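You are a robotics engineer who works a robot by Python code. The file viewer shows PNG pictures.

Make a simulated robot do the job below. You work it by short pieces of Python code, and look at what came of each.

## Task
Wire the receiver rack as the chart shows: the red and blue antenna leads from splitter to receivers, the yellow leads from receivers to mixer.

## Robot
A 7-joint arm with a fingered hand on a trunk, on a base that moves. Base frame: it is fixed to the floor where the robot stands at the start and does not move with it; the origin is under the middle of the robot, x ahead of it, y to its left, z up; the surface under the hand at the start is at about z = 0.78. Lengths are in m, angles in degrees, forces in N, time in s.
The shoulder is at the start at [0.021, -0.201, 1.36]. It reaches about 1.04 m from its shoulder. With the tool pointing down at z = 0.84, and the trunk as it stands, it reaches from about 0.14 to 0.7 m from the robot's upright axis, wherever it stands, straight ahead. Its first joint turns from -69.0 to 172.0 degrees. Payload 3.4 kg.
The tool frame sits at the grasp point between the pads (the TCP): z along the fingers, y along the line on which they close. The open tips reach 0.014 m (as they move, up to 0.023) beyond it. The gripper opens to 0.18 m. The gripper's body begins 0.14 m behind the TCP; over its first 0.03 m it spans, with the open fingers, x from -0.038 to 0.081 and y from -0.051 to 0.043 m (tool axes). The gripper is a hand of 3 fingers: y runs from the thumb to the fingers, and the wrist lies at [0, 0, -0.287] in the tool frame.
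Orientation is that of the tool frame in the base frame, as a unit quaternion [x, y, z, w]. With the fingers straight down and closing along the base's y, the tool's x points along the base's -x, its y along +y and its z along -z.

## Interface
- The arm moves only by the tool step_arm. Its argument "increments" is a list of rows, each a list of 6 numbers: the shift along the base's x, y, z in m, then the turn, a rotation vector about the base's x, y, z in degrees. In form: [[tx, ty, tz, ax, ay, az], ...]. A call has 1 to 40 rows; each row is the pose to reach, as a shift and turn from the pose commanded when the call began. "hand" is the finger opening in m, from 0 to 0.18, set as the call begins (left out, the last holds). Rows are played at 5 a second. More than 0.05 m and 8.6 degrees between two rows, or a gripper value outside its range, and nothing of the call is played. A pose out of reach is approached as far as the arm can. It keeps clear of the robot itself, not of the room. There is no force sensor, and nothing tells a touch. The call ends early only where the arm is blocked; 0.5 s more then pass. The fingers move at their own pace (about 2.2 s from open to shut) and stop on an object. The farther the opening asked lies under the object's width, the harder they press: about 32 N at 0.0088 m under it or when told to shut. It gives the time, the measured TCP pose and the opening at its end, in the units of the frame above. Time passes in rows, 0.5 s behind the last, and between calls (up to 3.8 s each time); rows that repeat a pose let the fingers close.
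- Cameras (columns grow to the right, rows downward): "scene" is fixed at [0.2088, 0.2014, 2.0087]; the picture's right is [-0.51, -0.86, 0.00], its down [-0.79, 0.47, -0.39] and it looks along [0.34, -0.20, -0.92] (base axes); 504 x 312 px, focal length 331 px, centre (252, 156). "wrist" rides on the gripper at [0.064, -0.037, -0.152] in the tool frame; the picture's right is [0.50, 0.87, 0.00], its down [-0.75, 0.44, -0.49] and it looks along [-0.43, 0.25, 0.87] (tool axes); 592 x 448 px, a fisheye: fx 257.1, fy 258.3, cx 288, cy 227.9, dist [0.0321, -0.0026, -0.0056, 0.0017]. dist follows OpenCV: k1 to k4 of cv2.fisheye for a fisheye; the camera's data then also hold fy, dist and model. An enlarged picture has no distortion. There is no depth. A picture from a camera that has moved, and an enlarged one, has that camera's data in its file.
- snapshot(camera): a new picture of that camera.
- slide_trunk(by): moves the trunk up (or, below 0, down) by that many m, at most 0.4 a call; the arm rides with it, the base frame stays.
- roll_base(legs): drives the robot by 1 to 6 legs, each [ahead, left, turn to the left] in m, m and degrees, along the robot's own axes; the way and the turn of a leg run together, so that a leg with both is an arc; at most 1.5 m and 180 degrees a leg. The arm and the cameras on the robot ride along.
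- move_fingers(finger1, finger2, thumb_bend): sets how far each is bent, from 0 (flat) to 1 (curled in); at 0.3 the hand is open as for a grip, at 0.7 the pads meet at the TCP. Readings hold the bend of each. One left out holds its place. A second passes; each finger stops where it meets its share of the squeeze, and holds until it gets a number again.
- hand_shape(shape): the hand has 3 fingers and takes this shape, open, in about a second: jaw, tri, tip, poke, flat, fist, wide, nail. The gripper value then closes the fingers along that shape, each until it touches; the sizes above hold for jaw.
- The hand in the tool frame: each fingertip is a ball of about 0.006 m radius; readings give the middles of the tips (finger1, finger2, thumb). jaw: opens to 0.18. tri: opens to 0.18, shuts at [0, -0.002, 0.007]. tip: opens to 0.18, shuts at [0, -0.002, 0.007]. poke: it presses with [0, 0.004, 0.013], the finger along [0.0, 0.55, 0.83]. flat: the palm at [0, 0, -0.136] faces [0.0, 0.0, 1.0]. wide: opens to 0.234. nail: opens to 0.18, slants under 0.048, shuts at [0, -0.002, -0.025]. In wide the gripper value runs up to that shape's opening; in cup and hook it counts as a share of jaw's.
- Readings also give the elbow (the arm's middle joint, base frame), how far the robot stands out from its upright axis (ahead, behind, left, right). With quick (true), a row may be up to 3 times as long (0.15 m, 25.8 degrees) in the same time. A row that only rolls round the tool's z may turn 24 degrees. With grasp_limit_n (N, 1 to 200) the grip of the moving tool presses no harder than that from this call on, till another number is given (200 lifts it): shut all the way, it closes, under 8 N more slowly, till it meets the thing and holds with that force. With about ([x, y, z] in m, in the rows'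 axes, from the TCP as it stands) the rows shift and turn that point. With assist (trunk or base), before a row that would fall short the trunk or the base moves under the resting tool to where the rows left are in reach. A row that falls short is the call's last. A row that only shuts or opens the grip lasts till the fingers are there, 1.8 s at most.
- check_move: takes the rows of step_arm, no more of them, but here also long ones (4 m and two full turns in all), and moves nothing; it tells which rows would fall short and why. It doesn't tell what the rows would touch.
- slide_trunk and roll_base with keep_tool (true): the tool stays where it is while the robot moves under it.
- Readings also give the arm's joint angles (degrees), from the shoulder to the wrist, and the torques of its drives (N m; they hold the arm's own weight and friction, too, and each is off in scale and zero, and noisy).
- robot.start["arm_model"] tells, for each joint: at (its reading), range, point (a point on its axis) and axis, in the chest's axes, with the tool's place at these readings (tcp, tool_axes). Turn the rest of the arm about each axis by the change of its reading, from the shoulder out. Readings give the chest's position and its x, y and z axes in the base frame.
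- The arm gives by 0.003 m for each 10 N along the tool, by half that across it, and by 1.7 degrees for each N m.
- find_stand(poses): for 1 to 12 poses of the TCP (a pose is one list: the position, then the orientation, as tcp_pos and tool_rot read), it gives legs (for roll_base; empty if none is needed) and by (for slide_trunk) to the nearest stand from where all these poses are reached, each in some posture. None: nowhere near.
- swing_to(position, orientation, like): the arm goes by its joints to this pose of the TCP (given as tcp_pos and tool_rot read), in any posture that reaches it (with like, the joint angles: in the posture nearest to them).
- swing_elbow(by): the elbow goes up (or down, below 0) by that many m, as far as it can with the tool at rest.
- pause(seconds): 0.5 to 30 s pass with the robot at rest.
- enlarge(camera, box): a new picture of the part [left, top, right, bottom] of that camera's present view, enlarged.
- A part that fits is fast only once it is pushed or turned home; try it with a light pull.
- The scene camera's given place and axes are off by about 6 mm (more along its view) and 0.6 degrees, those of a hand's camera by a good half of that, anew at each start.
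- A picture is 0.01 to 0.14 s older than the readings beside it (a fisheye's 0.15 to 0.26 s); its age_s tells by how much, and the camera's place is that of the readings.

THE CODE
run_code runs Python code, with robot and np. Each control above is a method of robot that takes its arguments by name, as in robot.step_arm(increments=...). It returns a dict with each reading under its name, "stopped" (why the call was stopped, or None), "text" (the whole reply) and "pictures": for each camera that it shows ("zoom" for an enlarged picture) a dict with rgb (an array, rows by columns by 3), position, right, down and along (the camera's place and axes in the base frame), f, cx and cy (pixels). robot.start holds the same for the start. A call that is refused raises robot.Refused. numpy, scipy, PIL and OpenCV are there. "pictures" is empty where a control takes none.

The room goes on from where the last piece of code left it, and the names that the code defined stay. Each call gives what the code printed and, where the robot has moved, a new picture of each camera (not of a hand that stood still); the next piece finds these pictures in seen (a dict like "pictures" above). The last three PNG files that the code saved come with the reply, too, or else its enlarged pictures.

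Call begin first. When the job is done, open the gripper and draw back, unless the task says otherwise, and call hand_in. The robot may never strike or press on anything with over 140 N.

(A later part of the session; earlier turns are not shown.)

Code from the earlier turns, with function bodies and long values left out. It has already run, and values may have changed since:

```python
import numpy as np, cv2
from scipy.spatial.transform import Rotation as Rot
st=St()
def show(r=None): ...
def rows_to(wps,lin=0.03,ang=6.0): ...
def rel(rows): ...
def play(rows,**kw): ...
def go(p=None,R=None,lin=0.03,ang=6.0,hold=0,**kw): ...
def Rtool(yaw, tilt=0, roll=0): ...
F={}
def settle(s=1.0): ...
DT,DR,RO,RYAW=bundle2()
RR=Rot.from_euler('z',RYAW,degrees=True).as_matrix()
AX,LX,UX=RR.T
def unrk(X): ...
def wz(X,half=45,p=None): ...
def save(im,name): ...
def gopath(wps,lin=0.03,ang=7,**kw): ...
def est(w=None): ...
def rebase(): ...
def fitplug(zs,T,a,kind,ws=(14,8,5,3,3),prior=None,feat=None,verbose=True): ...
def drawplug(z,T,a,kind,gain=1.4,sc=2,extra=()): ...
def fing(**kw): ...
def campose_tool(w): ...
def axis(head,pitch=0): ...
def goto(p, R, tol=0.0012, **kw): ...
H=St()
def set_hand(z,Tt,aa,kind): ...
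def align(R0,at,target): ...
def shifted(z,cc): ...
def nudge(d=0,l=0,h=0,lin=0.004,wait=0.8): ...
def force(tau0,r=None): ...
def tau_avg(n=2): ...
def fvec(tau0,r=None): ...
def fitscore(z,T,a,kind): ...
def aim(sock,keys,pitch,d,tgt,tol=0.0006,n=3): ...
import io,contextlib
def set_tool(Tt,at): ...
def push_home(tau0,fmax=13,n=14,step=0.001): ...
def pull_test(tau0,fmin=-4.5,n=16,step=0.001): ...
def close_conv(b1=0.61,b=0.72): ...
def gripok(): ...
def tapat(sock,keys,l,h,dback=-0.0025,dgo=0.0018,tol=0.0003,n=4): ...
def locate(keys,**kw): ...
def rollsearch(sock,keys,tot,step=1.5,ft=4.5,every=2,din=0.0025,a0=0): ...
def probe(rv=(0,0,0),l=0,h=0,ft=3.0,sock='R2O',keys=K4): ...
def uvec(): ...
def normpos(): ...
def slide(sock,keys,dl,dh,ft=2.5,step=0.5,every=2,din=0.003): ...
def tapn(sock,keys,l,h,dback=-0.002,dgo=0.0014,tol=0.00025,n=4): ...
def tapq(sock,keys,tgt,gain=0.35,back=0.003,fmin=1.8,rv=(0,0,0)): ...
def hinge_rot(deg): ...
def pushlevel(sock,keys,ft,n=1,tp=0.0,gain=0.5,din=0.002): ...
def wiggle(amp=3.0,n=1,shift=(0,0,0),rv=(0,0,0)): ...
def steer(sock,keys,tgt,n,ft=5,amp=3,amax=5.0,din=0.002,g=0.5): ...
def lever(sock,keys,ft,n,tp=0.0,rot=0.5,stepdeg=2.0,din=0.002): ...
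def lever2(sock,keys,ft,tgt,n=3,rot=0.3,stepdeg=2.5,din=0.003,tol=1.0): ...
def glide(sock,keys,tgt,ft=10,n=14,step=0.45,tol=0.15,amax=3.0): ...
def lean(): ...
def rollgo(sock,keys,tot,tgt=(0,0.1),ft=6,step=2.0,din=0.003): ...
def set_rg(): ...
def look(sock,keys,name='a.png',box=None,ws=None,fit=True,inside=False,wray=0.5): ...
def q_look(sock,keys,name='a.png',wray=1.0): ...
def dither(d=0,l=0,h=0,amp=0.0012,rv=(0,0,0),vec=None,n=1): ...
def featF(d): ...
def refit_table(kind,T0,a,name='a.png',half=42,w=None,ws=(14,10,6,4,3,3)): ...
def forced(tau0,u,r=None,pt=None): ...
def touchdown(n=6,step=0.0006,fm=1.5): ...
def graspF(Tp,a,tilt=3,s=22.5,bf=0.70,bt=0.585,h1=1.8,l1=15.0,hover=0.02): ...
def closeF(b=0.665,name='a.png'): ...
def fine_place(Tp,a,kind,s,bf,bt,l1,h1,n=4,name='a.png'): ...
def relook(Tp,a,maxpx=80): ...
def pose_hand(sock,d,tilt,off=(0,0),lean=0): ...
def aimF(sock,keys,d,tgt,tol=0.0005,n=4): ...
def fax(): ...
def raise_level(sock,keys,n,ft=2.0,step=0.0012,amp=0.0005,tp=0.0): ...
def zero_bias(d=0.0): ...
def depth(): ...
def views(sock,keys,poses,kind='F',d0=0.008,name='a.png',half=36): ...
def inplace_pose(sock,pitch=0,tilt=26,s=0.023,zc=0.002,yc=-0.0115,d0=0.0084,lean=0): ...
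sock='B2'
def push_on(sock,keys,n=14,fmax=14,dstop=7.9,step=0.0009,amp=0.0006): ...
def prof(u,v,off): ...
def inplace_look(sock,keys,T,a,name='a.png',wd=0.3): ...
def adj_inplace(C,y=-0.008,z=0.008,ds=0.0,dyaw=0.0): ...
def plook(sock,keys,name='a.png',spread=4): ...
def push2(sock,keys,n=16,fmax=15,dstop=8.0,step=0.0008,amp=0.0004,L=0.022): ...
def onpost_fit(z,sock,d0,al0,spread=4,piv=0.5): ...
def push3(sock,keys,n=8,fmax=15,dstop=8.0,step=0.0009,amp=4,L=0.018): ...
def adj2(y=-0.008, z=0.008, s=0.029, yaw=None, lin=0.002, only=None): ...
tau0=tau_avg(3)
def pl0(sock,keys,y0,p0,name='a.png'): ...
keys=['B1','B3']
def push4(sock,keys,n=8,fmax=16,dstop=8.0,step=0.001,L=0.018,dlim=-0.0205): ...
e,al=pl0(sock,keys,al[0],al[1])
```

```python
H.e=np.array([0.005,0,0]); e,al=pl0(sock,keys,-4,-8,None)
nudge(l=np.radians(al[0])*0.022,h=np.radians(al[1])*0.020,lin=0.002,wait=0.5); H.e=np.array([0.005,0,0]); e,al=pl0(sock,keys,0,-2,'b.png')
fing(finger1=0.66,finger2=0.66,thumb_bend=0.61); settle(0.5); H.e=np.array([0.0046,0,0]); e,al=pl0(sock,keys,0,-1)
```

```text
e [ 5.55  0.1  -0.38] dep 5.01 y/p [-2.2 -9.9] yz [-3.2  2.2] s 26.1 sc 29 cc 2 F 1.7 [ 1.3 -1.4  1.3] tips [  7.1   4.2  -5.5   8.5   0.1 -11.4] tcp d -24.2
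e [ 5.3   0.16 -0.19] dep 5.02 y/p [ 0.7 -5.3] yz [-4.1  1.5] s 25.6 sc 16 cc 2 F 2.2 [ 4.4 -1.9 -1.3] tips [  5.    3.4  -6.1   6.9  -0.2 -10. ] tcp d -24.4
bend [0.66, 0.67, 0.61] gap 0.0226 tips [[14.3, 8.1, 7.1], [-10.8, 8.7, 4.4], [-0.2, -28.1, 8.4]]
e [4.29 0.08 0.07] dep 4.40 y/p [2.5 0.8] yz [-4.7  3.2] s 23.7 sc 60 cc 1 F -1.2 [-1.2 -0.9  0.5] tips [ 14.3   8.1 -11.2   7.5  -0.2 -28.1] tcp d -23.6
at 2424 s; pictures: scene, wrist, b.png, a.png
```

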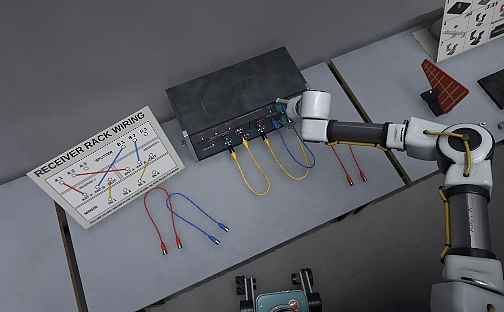

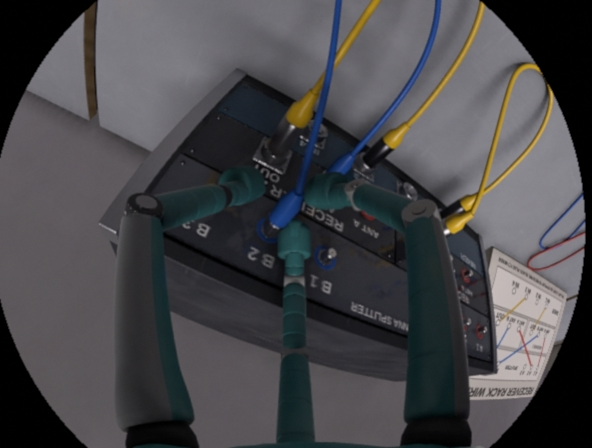

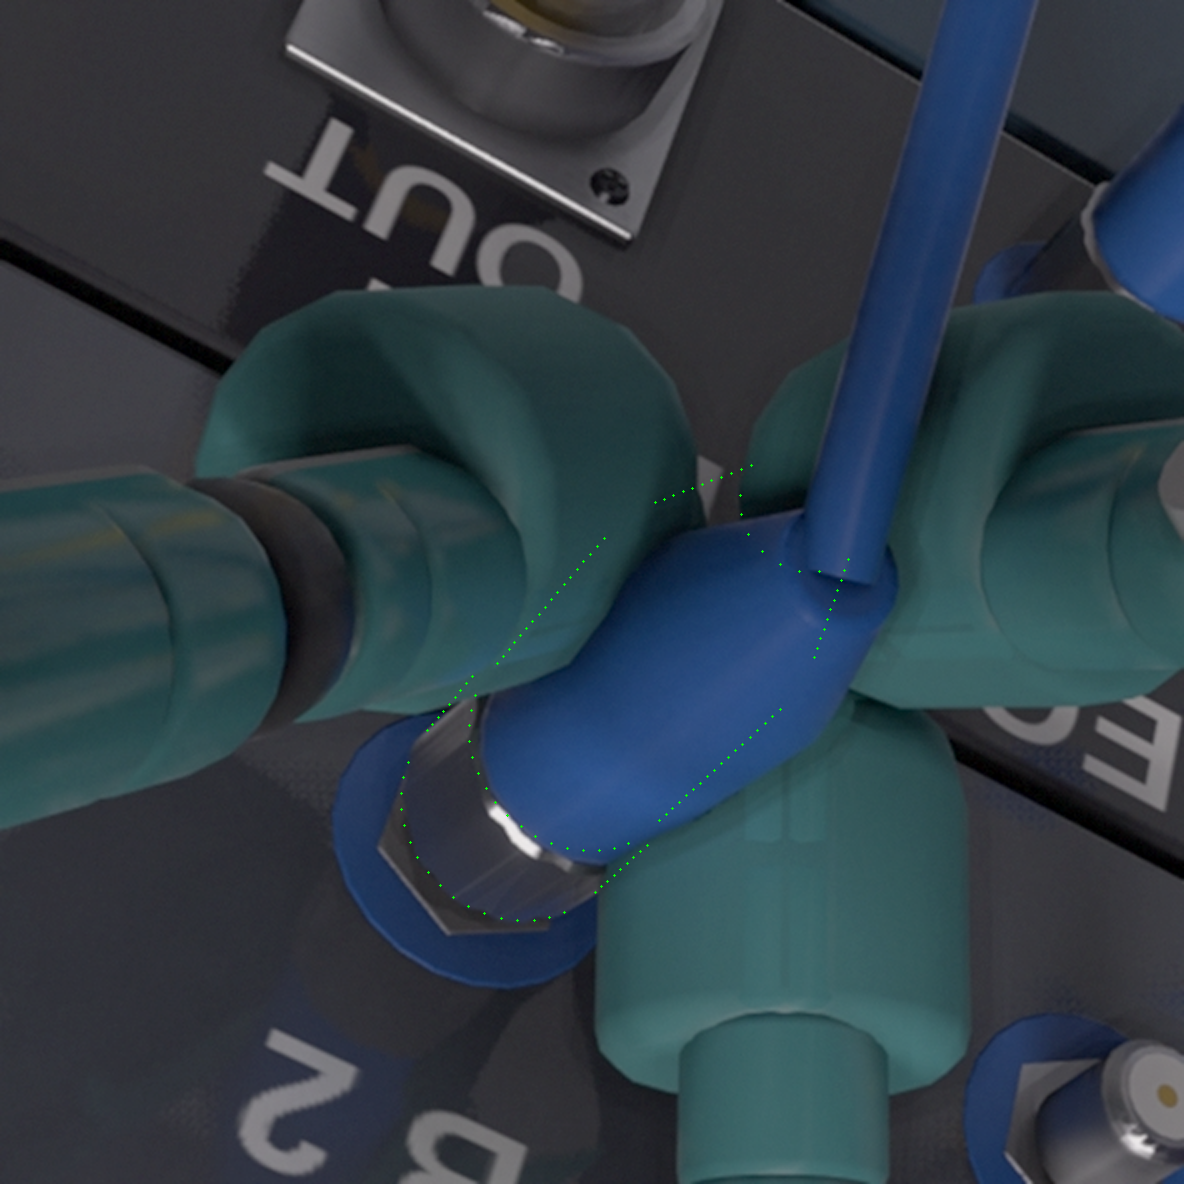

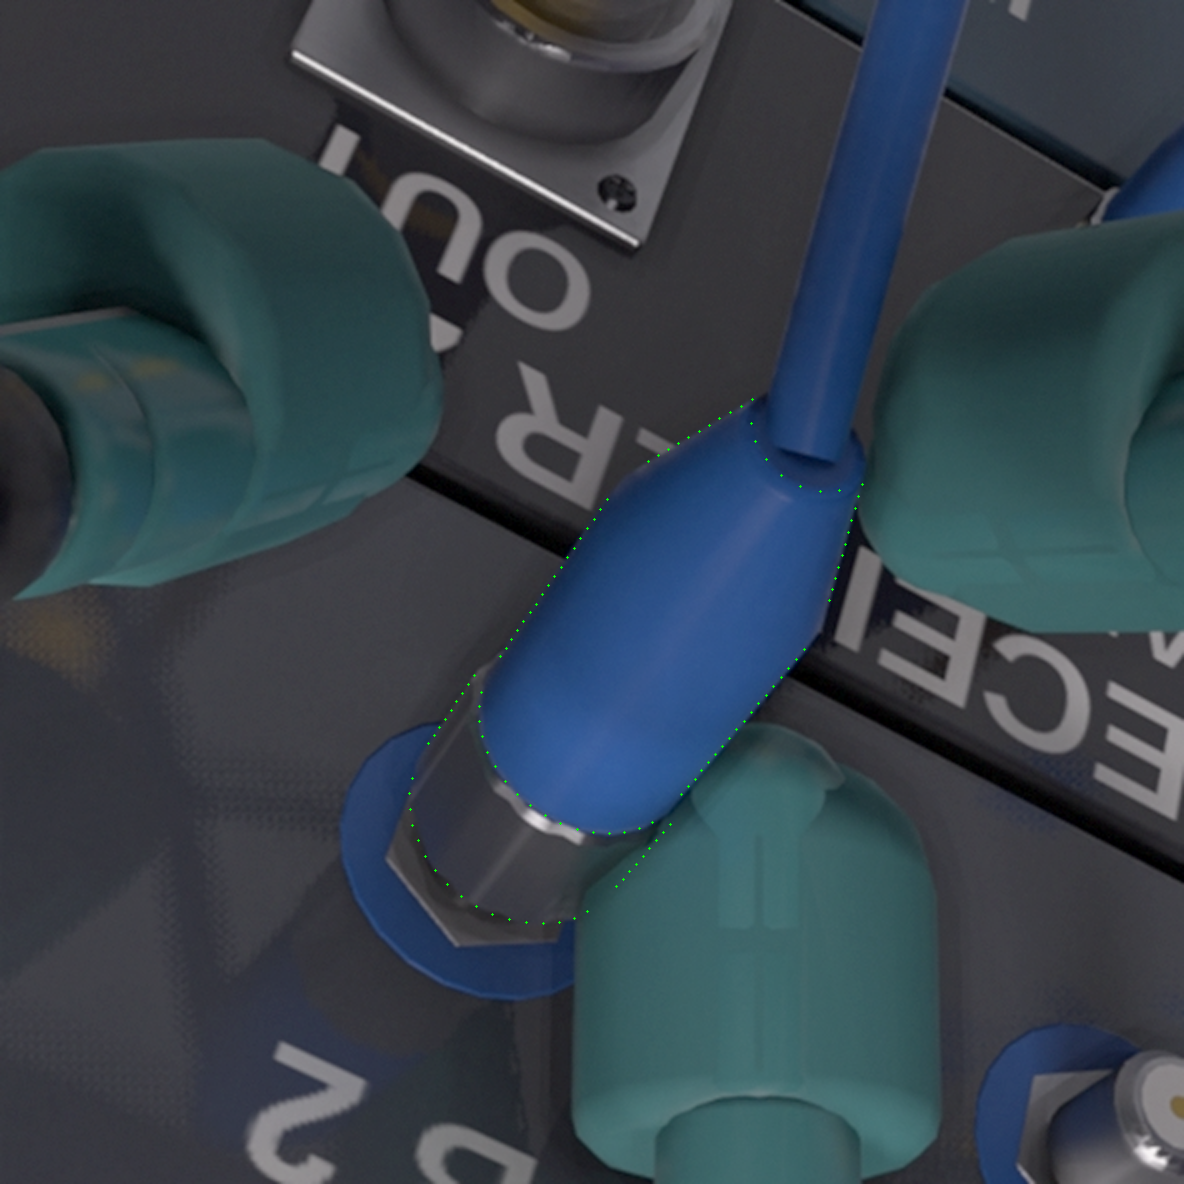

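```python
tz=st.R.apply([0,0,1])
go(st.p+LX*0.004-AX*0.004,lin=0.003); go(st.p-tz*0.03-AX*0.003,lin=0.008); go(st.p-tz*0.02-AX*0.02,lin=0.015); settle(0.5)
print([j['range'] for j in robot.start['arm_model']['joints']] if 'joints' in robot.start['arm_model'] else robot.start['arm_model'])
def axial_pose(sock,dep=0.0044,s=0.026,tilt=82,roll=-90,yaw=0):
    R=Rtool(RYAW+yaw,tilt,roll); return F[sock]+AX*(dep-s)-R.apply([0,0,0.0073]),R
for roll in (-90,-60,150):
    p,R=axial_pose('B2',roll=roll); ph=p-AX*0.05+UX*0.07
    wps=[(st.p+(ph-st.p)*k/6,Rtool(RYAW,28+(82-28)*k/6,roll*k/6)) for k in range(1,7)]+[(p-AX*0.03,R),(p+AX*0.008,R)]
    c=robot.check_move(increments=rel(rows_to(wps,0.1,20))); print(roll,c['text'])
```

```text
{'at': [-0.82, 125.67, -16.96, 97.76, -55.14, 70.69, 86.54], 'range': [[-66.0, 170.0], [-23.0, 147.0], [-147.0, 147.0], [2.0, 144.0], [-164.0, 164.0], [-115.0, 115.0], [-172.0, 172.0]], 'point': [[0.018, -0.1178, 0.0013], [0.018, -0.1927, 0.0018], [0.0188, -0.2861, 0.0696], [0.0514, -0.5095, 0.2201], [0.1631, -0.5429, 0.2007], [0.395, -0.4913, 0.1215], [0.3953, -0.4919, 0.0665]], 'axis': [[0.0, -1.0, 0.006], [-0.9999, 0.0001, 0.0128], [0.0074, -0.8088, 0.588], [0.3016, 0.5625, 0.7698], [0.9437, -0.0609, -0.3252], [0.0608, 0.9981, -0.0106], [0.0051, -0.0109, -0.9999]], 'slides': [False, False, False, False, False, False, False], 'tcp': [0.3965, -0.4945, -0.1657], 'tool_axes': [[-1.0, 0.0004, -0.0051], [0.0004, 0.9999, -0.0109], [0.0051, -0.0109, -0.9999]]}
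-90 every row is in reach
fingertips at the last pose, as now bent (base frame): [[0.679, -0.223, 0.954], [0.682, -0.196, 0.954], [0.686, -0.211, 0.988]]
-60 every row is in reach
fingertips at the last pose, as now bent (base frame): [[0.679, -0.217, 0.948], [0.683, -0.194, 0.962], [0.684, -0.224, 0.985]]
150 every row is in reach
fingertips at the last pose, as now bent (base frame): [[0.684, -0.211, 0.977], [0.679, -0.224, 0.954], [0.683, -0.187, 0.948]]
at 2428 s; pictures: scene, wrist
```

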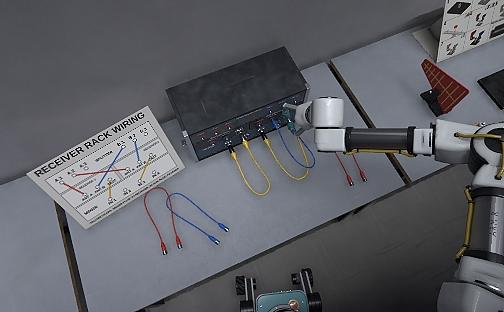

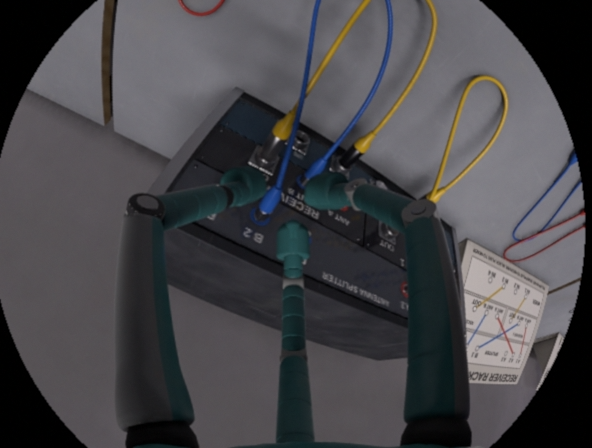

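```python
roll=-90
p,R=axial_pose('B2',roll=roll); ph=p-AX*0.045+UX*0.065
p0=st.p.copy()
wps=[(p0-AX*0.015+UX*0.02,st.R)]+[(p0-AX*0.015+UX*0.02+(ph-(p0-AX*0.015+UX*0.02))*k/6,Rtool(RYAW,28+(82-28)*k/6,roll*k/6)) for k in range(1,7)]
r=gopath(wps,lin=0.015,ang=5); settle(1.0); rebase(); show(); print(st.r['elbow'])
fing(finger1=0.63,finger2=0.63,thumb_bend=0.63)
```

```text
t 2434.3 pos [ 0.6206 -0.2026  1.0282] dp [-0.7894  1.339  -0.0836] drot [-0.02 -0.03 -0.04] gap 0.0218 stop None 
  q [69.9, 40.7, -122.1, 93.6, -48.9, -54.6, -43.0] tau [18.41, 1.3, 6.31, 2.66, -0.26, -0.57, 0.03]
[0.1173, -0.3621, 1.2721]
bend [0.63, 0.63, 0.64] gap 0.0228 tips [[19.0, 10.5, 6.9], [-18.9, 11.2, 7.0], [-0.4, -22.4, 7.6]]
at 2435 s; pictures: scene, wrist
```

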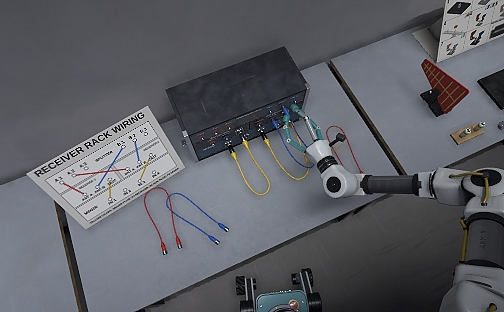

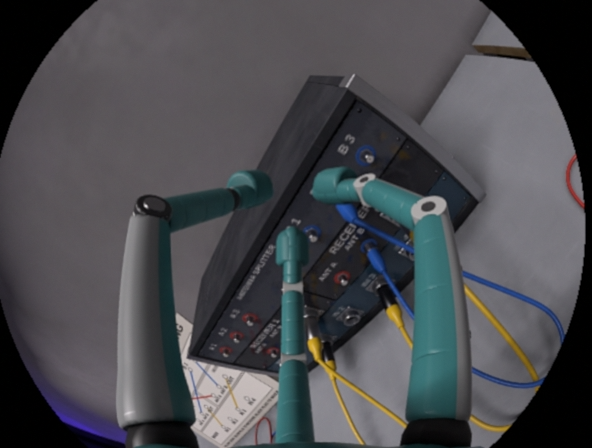

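```python
keys=['B1','B3','R2A']
def axlook(sock,keys,name='a.png',half=44):
    with contextlib.redirect_stdout(io.StringIO()): cc=locate(keys)
    d0=H.e[0]; a=RR@H.al; T=F[sock]+AX*d0*0.5+a*d0*0.5
    z=shifted(wz(T-a*0.02,half),cc)
    pr=lambda T,a_:list((RR.T@(T-a_*d0*0.5-(F[sock]+AX*d0*0.5)))*1000*[1.5,6,6])
    out=[]
    for ws in [(20,10,5,3),(8,5,3)]:
        Tt,aa=fitplug([z],T,a,'F',ws=ws,verbose=False,prior=pr); out.append((fitscore(z,Tt,aa,'F'),Tt,aa))
    s,Tt,aa=max(out,key=lambda o:o[0]); set_hand(z,Tt,aa,'F'); H.z=z; H.e=unrk(Tt)-unrk(F[sock]); H.al=RR.T@aa; H.sc=s
    p,R=campose_tool(z); G=p+R.apply([0,0,0.0073]); H.g=unrk(G)-unrk(F[sock])
    print('e',(H.e*1000).round(2),'y/p',np.degrees(H.al[1:]).round(1),'tips centre (d,l,h)',(H.g*1000).round(1),'s %.1f'%((Tt-G)@aa*1000),'sc %.0f'%s,H.loc.strip()[9:],'F %.1f'%force(tau0),fvec(tau0).round(1))
    if name: save(drawplug(z,Tt,aa,'F'),name)
go(p-AX*0.014+UX*0.04,R,lin=0.01); goto(p-AX*0.012+UX*0.022,R,lin=0.006); rebase(); tau0=tau_avg(1)
H.e=np.array([0.0044,0,0]); H.al=RR.T@axis(RYAW+2.5,0.8); axlook(sock,keys)
```

```text
e [4.55 0.02 0.11] y/p [2.9 1.2] tips centre (d,l,h) [-33.6  -0.9  20.5] s 37.7 sc 64 (d,l,h) [-0.64  0.25 -1.43] {'B3': 0.07, 'R2A': 0.08} F 0.0 [0. 0. 0.]
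at 2439 s; pictures: scene, wrist, a.png
```

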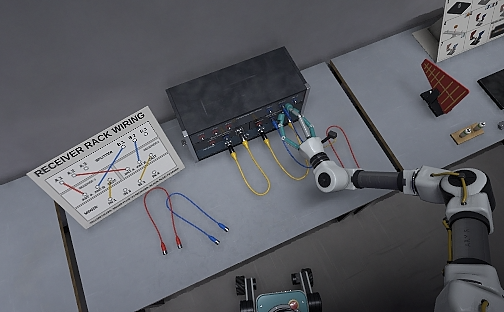

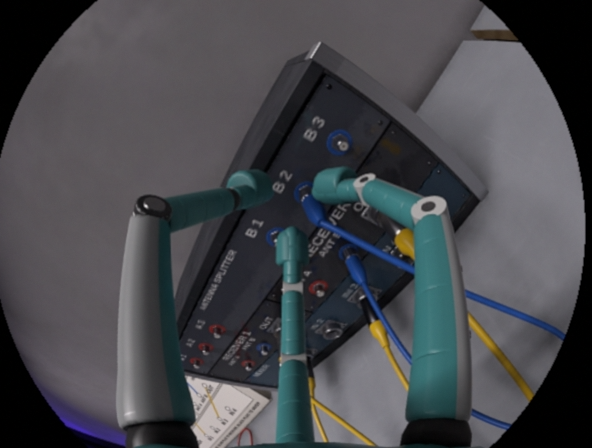

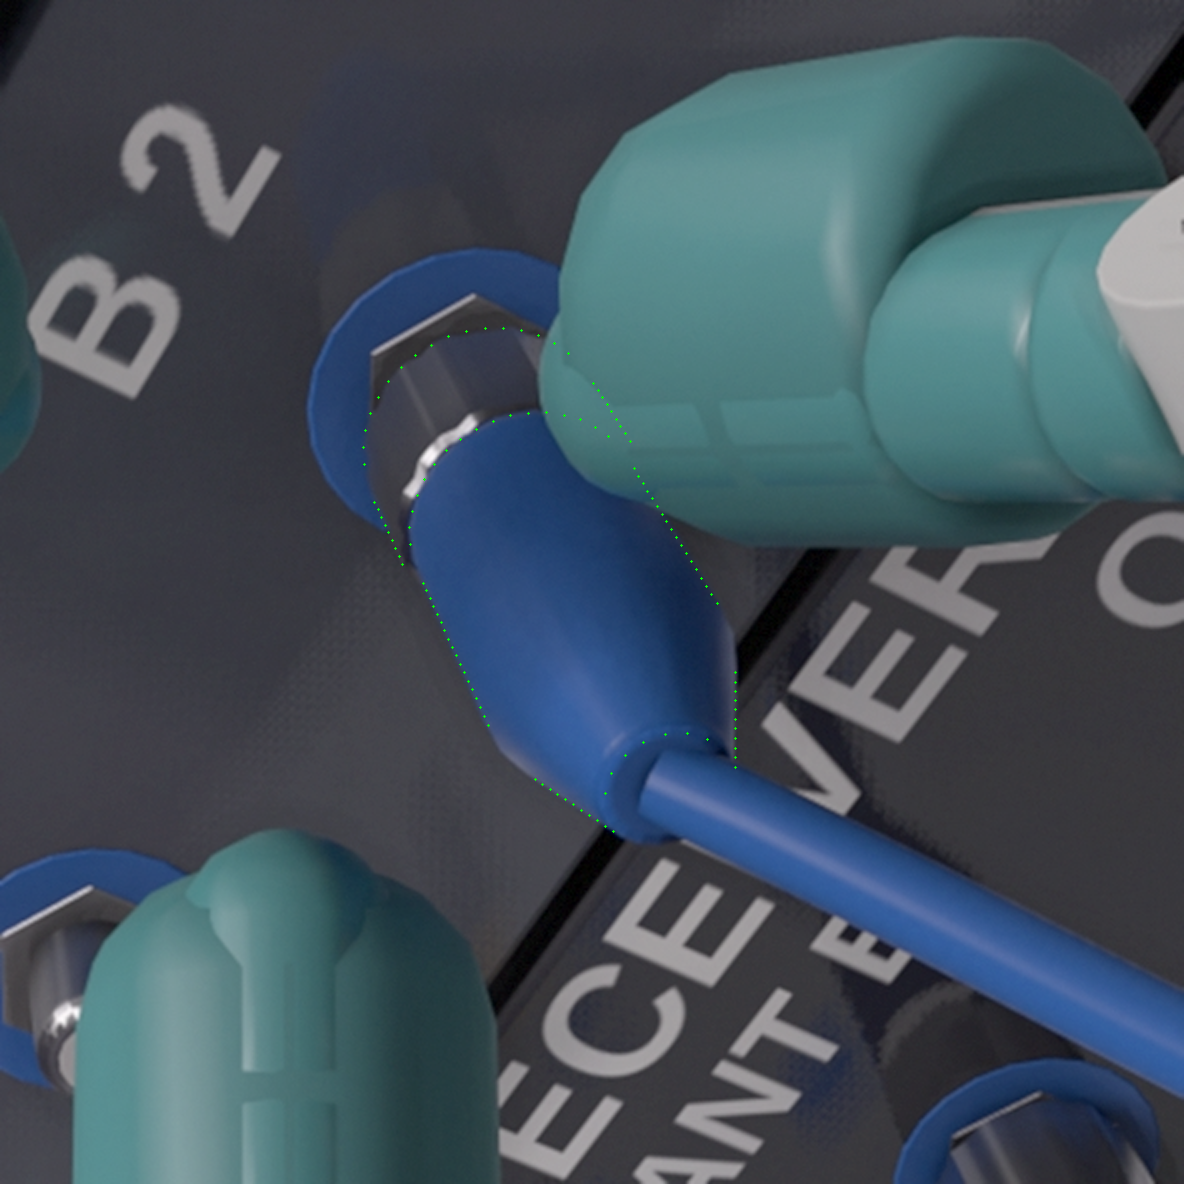

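```python
def ax_move(d,l=0,h=0,R=None,lin=0.004):
    R=R or st.R; G=st.p+st.R.apply([0,0,0.0073])+RR@(np.array([d,l,h])-H.g); goto(G-R.apply([0,0,0.0073]),R,lin=lin,ang=2)
R=Rtool(RYAW,86,roll)
ax_move(-0.032,-0.0008,0,R); axlook(sock,keys,None)
ax_move(-0.0216,-0.0003,0.0); axlook(sock,keys); print(st.r['fingertips'])
```

```text
e [ 4.37 -0.04  0.18] y/p [2.6 1. ] tips centre (d,l,h) [-32.5  -0.2  -0.8] s 36.9 sc 64 (d,l,h) [-1.84  0.12 -1.9 ] {'B1': 0.04, 'B3': 0.04, 'R2A': 0.05} F -0.3 [-0.8 -0.3 -0.2]
e [ 4.16 -0.12  0.14] y/p [2.6 0.9] tips centre (d,l,h) [-22.2  -0.5   0.4] s 26.4 sc 68 (d,l,h) [-1.08  0.4  -2.28] {'B1': 0.05, 'B3': 0.06, 'R2A': 0.04} F 0.6 [-0.1 -0.3 -0.2]
[[0.019, 0.0105, 0.0069], [-0.0189, 0.0112, 0.007], [-0.0004, -0.0224, 0.0076]]
at 2443 s; pictures: scene, wrist, a.png
```

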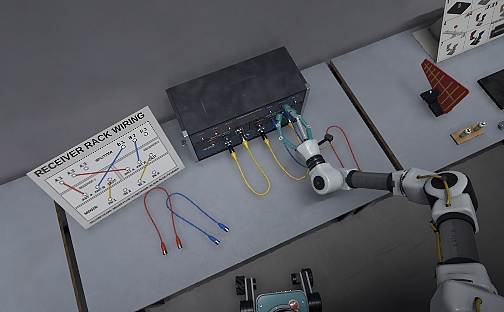

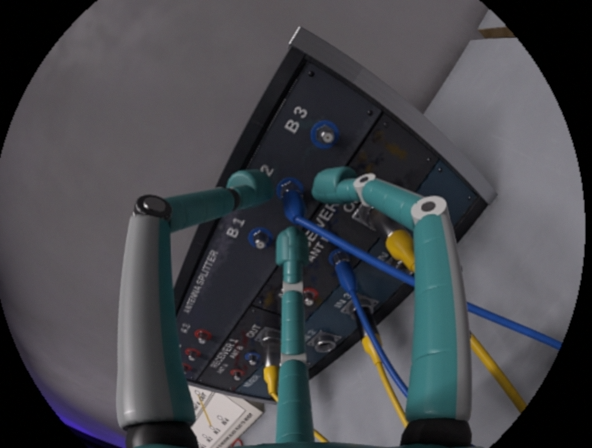

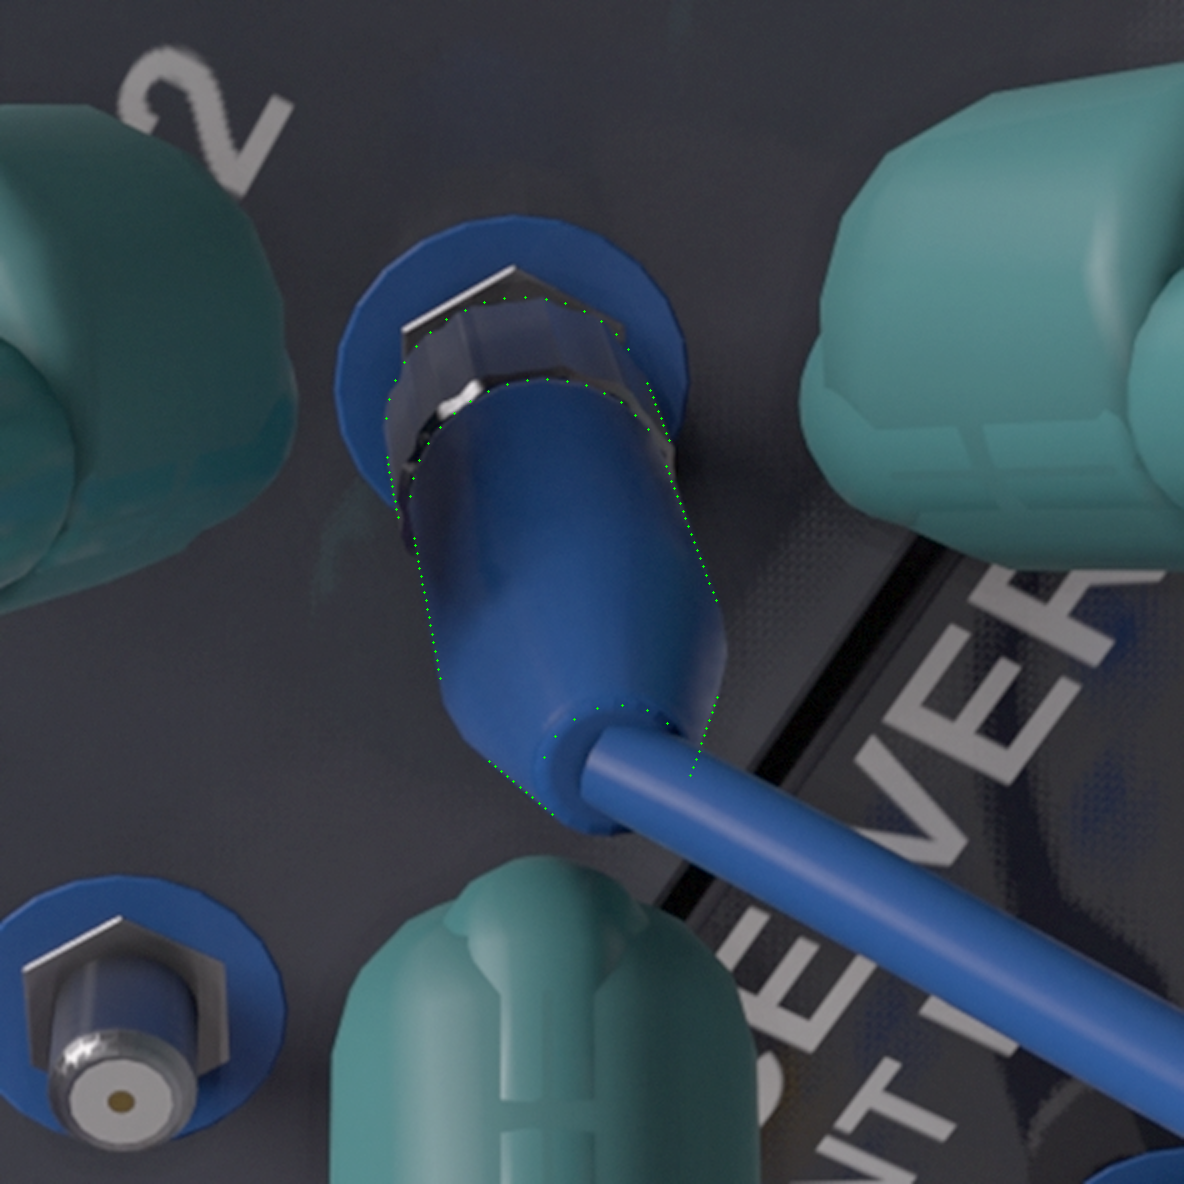

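```python
tau0=tau_avg(3)
fing(finger1=0.665,finger2=0.665,thumb_bend=0.665); fing(finger1=0.70,finger2=0.70,thumb_bend=0.70); settle(0.5)
axlook(sock,keys)
for i in range(2): print(settle(0.5)['fingertips'])
```

```text
bend [0.66, 0.66, 0.66] gap 0.0123 tips [[13.8, 8.7, 6.4], [-13.9, 8.3, 7.0], [0.2, -15.2, 8.1]]
bend [0.67, 0.67, 0.7] gap 0.0033 tips [[10.2, 8.2, 9.9], [-8.7, 7.9, 11.0], [0.2, -8.4, 8.7]]
e [ 3.87  0.1  -0.09] y/p [3.7 0.9] tips centre (d,l,h) [-22.7  -0.4   0.4] s 26.5 sc 10 (d,l,h) [-0.67  0.42 -1.44] {'B1': 0.02, 'B3': 0.16, 'R2A': 0.15} F 1.7 [ 1.7 -0.  -0.2]
[[0.0102, 0.0082, 0.0099], [-0.0087, 0.0079, 0.011], [0.0002, -0.0084, 0.0087]]
[[0.0102, 0.0082, 0.0099], [-0.0087, 0.0079, 0.011], [-0.0005, -0.0079, 0.0073]]
at 2448 s; pictures: scene, wrist, a.png
```

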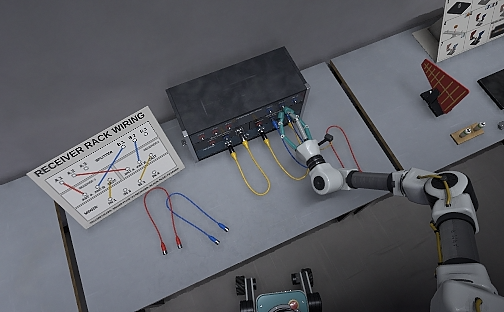

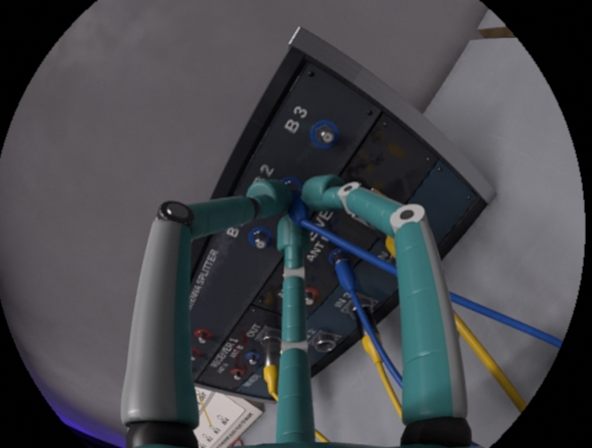

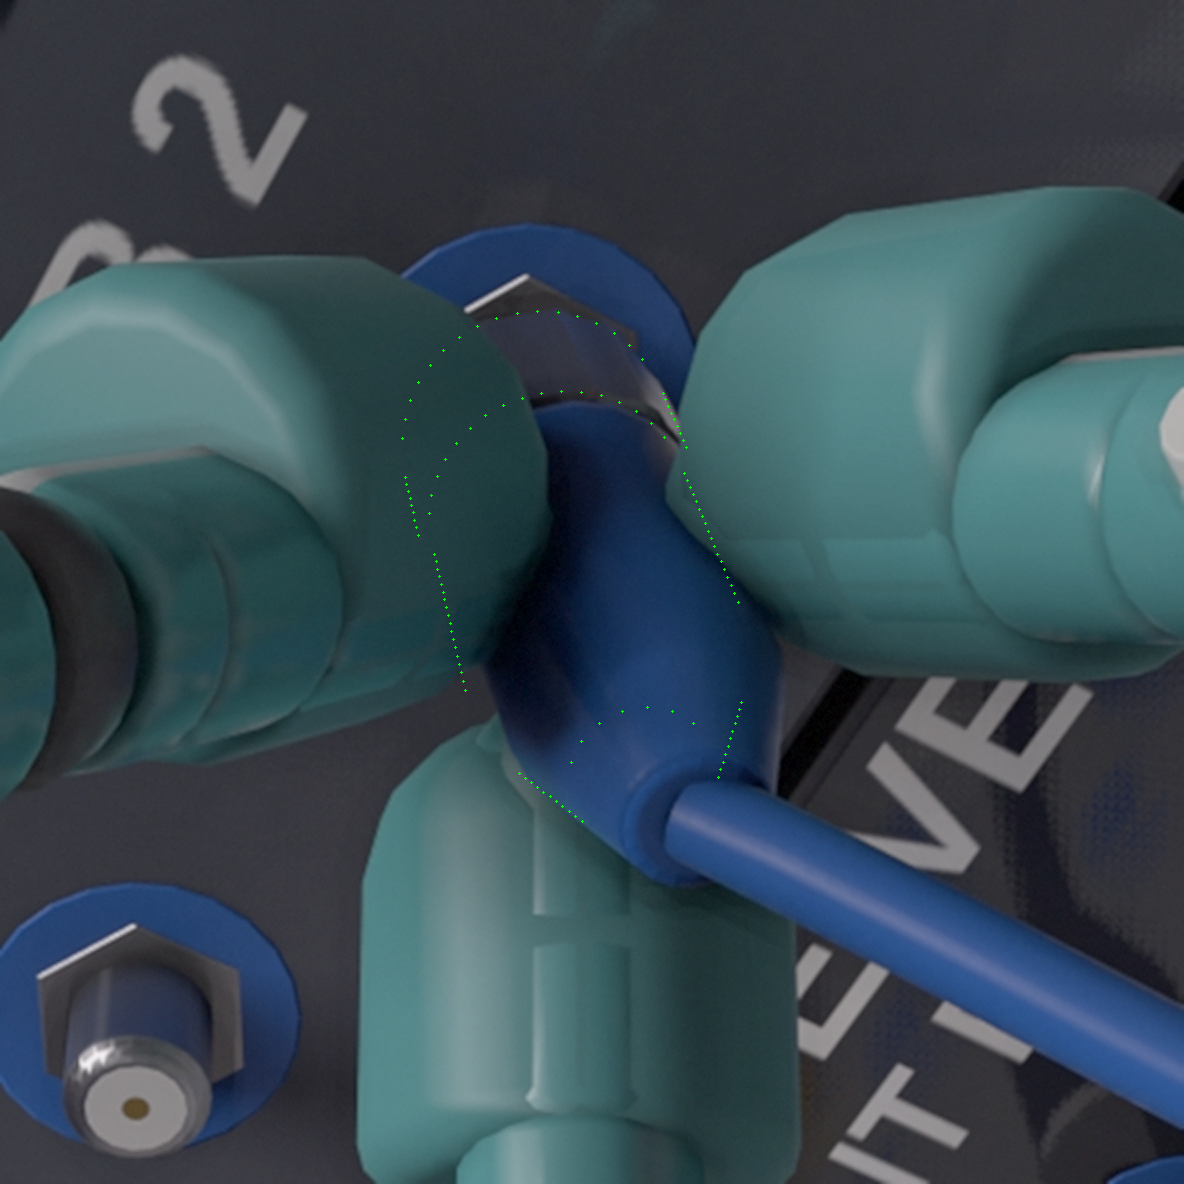

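```python
H.e=np.array([0.0044,0,0]); H.al=RR.T@axis(RYAW+1.5,7); axlook(sock,keys,'b.png')
al=np.degrees(np.arcsin(H.al[1:])); nudge(l=np.radians(al[0])*0.021,h=np.radians(al[1])*0.021,lin=0.002)
H.e=np.array([0.0044,0,0]); H.al=RR.T@axis(RYAW,0.5); axlook(sock,keys)
```

```text
e [ 4.44 -0.06  0.2 ] y/p [1.4 7.1] tips centre (d,l,h) [-22.7  -0.4   0.4] s 26.9 sc 27 (d,l,h) [-0.68  0.38 -1.43] {'B1': 0.02, 'B3': 0.15, 'R2A': 0.14} F 1.9 [ 1.8 -0.1 -0.2]
e [ 5.74 -0.32  0.1 ] y/p [-2.2  1. ] tips centre (d,l,h) [-22.7  -0.4   1.4] s 28.4 sc 10 (d,l,h) [-0.48  0.17 -1.57] {'B1': 0.07, 'B3': 0.09, 'R2A': 0.06} F 4.1 [2.5 0.1 1.9]
at 2450 s; pictures: scene, wrist, b.png, a.png
```

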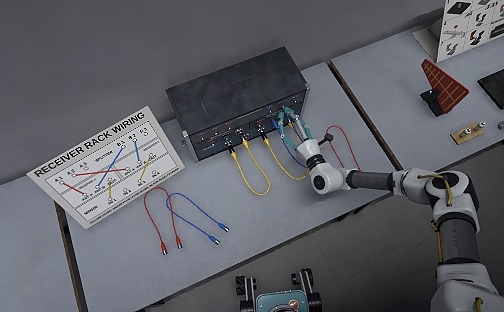

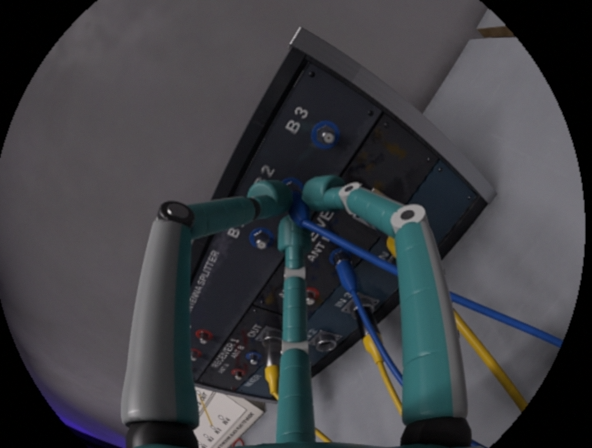

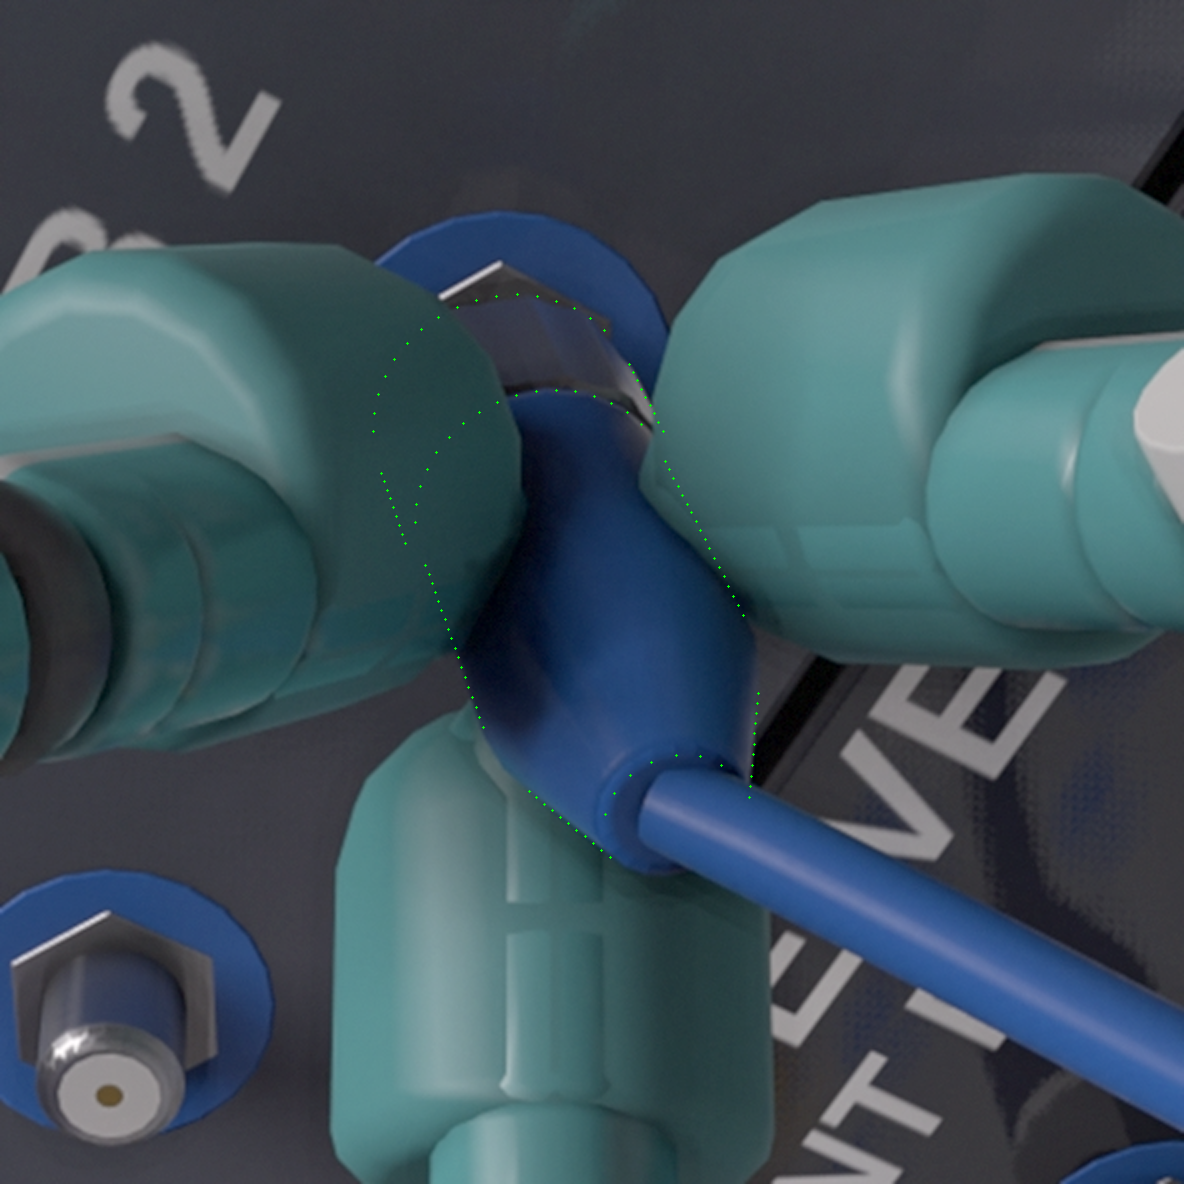

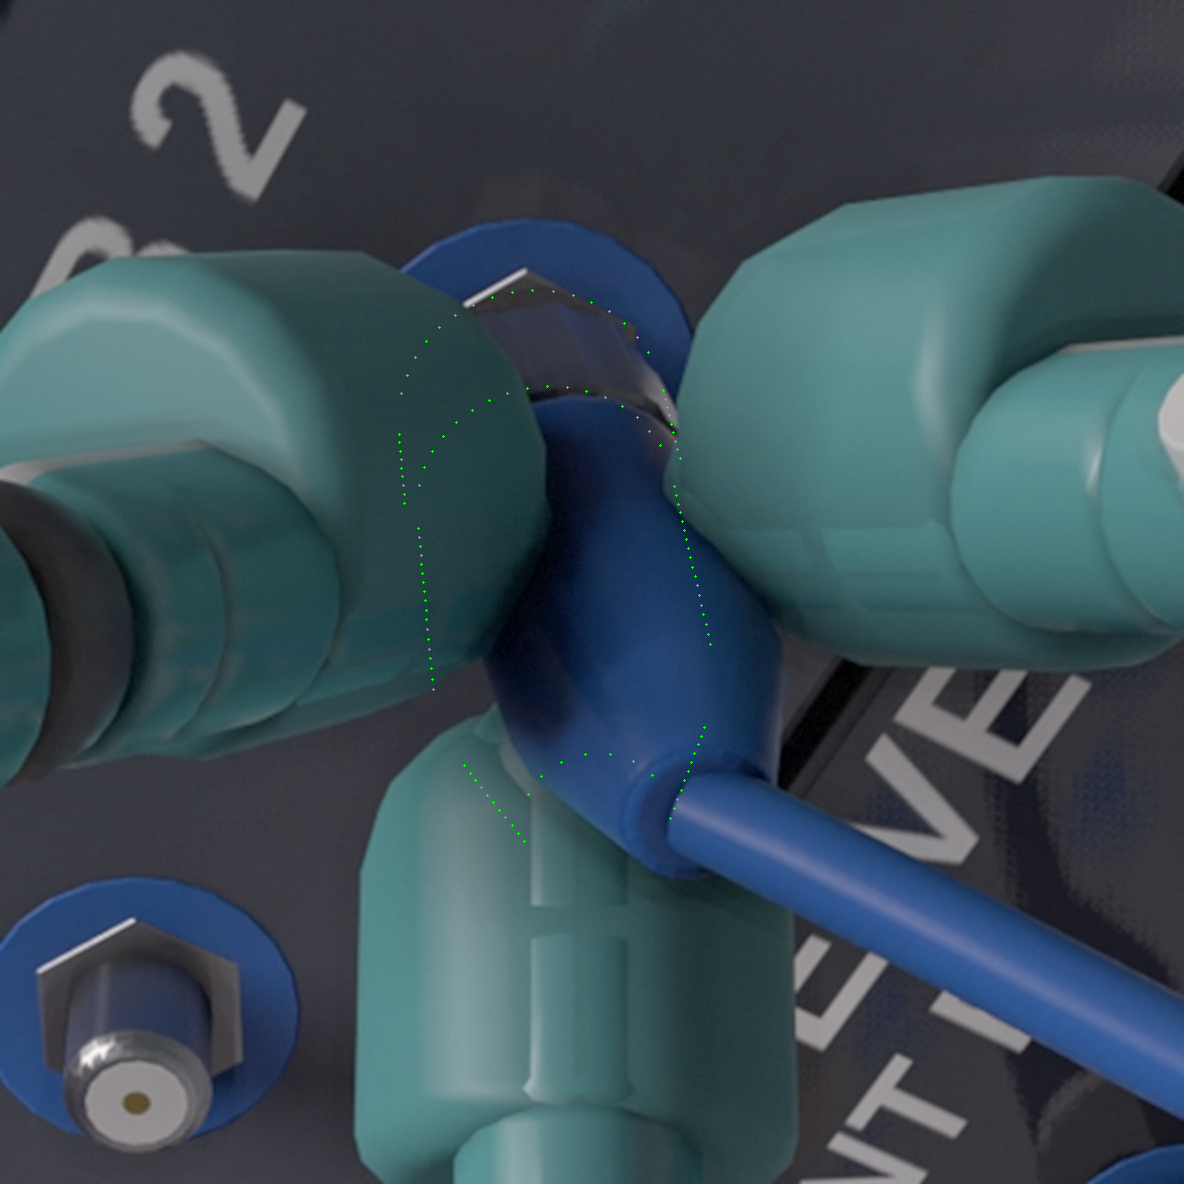

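```python
nudge(l=-np.radians(al[0])*0.021,h=-np.radians(al[1])*0.021,lin=0.002)
H.e=np.array([0.0044,0,0]); H.al=RR.T@axis(RYAW+1.4,6.8); axlook(sock,keys,None)
def level_hand():
    dR=align(Rot.identity(),RR@H.al,AX); rv=np.degrees(dR.as_rotvec())
    piv=st.p+st.R.apply(H.Tt-H.at*H.e[0]*0.5); go(piv+dR.apply(st.p-piv),dR*st.R,ang=2); settle(0.6); H.al=np.array([1.,0,0])
level_hand(); axlook(sock,keys)
```

```text
e [ 4.32 -0.04  0.07] y/p [1.7 6.8] tips centre (d,l,h) [-22.5  -0.7   1.1] s 26.5 sc 25 (d,l,h) [-0.47 -0.28 -1.88] {'B1': 0.01, 'B3': 0.03, 'R2A': 0.01} F 4.3 [ 3.  -0.4  0.3]
e [ 5.04 -0.08  0.13] y/p [0.5 3.2] tips centre (d,l,h) [-22.1  -0.1   3.4] s 26.9 sc 21 (d,l,h) [-0.5  -0.27 -1.72] {'B1': 0.03, 'B3': 0.02, 'R2A': 0.02} F 4.1 [2.3 0.4 1.3]
at 2453 s; pictures: scene, wrist, a.png
```

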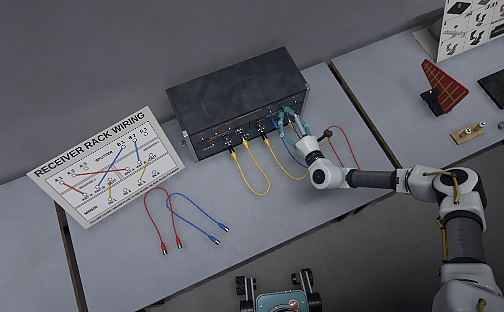

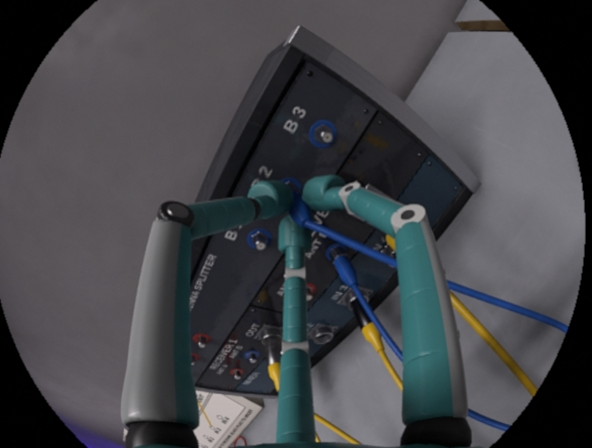

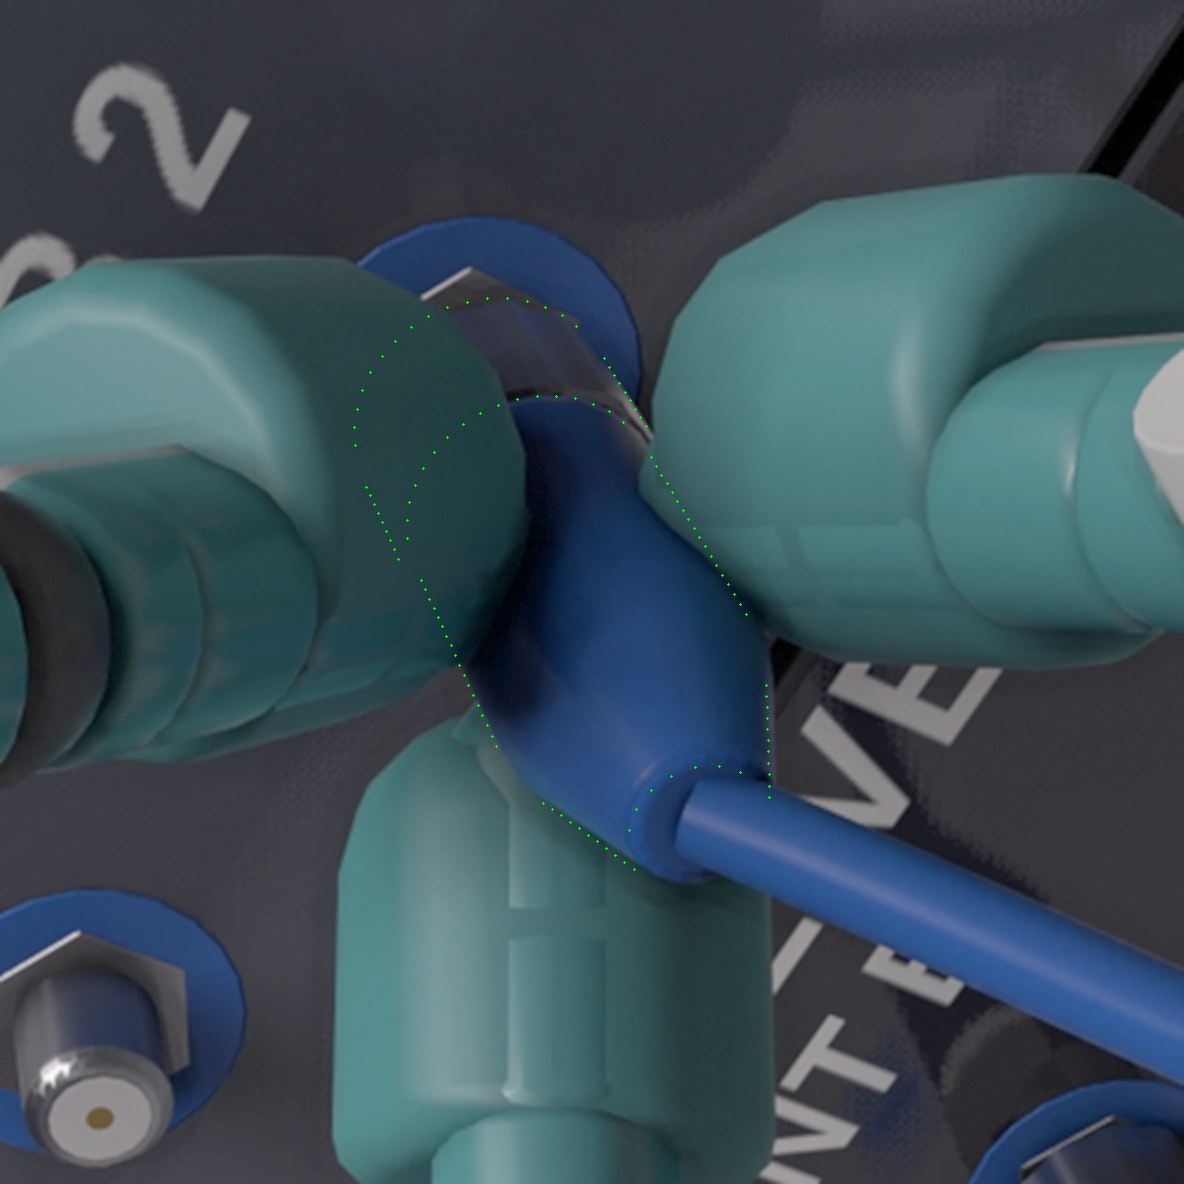

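```python
def axpush(n=12,fmax=16,step=0.001):
    for i in range(n):
        nudge(d=step,wait=0.5); g=(unrk(est()[0]+est()[1].apply([0,0,0.0073]))-unrk(F[sock]))*1000
        print(i,'g',g.round(1),'F %.1f'%force(tau0),fvec(tau0).round(1),(np.array(st.r['fingertips'])*1000).round(1).ravel())
        if fax()>fmax: break
axpush(n=9); H.e=np.array([0.008,0,0]); axlook(sock,keys)
```

```text
0 g [-21.4   0.3   4.3] F 3.6 [2.6 0.4 1. ] [10.2  8.2  9.9 -8.8  7.5  9.  -0.3 -7.1  7.2]
1 g [-21.1   0.4   4.2] F 4.1 [ 5.9  0.7 -0.2] [10.2  8.2  9.9 -8.8  7.5  9.  -0.3 -7.1  7.2]
2 g [-21.3  -0.    3.6] F 5.8 [ 8.4  0.8 -0.3] [10.2  8.2  9.9 -8.8  7.5  9.  -0.1 -6.1  6.8]
3 g [-21.1  -0.    4.1] F 7.0 [ 9.1  0.7 -0.3] [10.2  8.2  9.9 -8.8  7.5  9.  -0.1 -6.1  6.8]
4 g [-20.6   0.3   4.8] F 7.3 [ 9.   0.6 -0.2] [10.2  8.2  9.9 -8.8  7.5  9.  -0.1 -6.1  6.8]
5 g [-19.8   0.1   3.9] F 6.9 [10.6  0.7 -1.1] [11.8  7.5 10.1 -8.8  7.5  9.   0.4 -6.2  5.3]
6 g [-19.5   0.3   3.9] F 8.4 [12.8  0.8 -1.3] [10.9  9.  10.7 -8.8  7.5  9.   0.4 -6.2  5.3]
7 g [-16.4   0.6   3.1] F 7.4 [10.9  0.6 -1.1] [10.9  9.  10.7 -8.8  7.5  9.   0.4 -6.2  5.3]
8 g [-15.1   0.2   4.5] F 7.4 [11.2  0.4 -1.4] [10.9  9.  10.7 -9.   7.5  8.2  0.4 -6.2  5.3]
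e [ 8.7  -0.05  0.26] y/p [0.9 3.2] tips centre (d,l,h) [-16.4   0.3   2.7] s 24.9 sc 15 (d,l,h) [-1.71  0.16 -1.37] {'B1': 0.08, 'B3': 0.05, 'R2A': 0.15} F 7.5 [11.2  0.4 -1.4]
at 2461 s; pictures: scene, wrist, a.png
```

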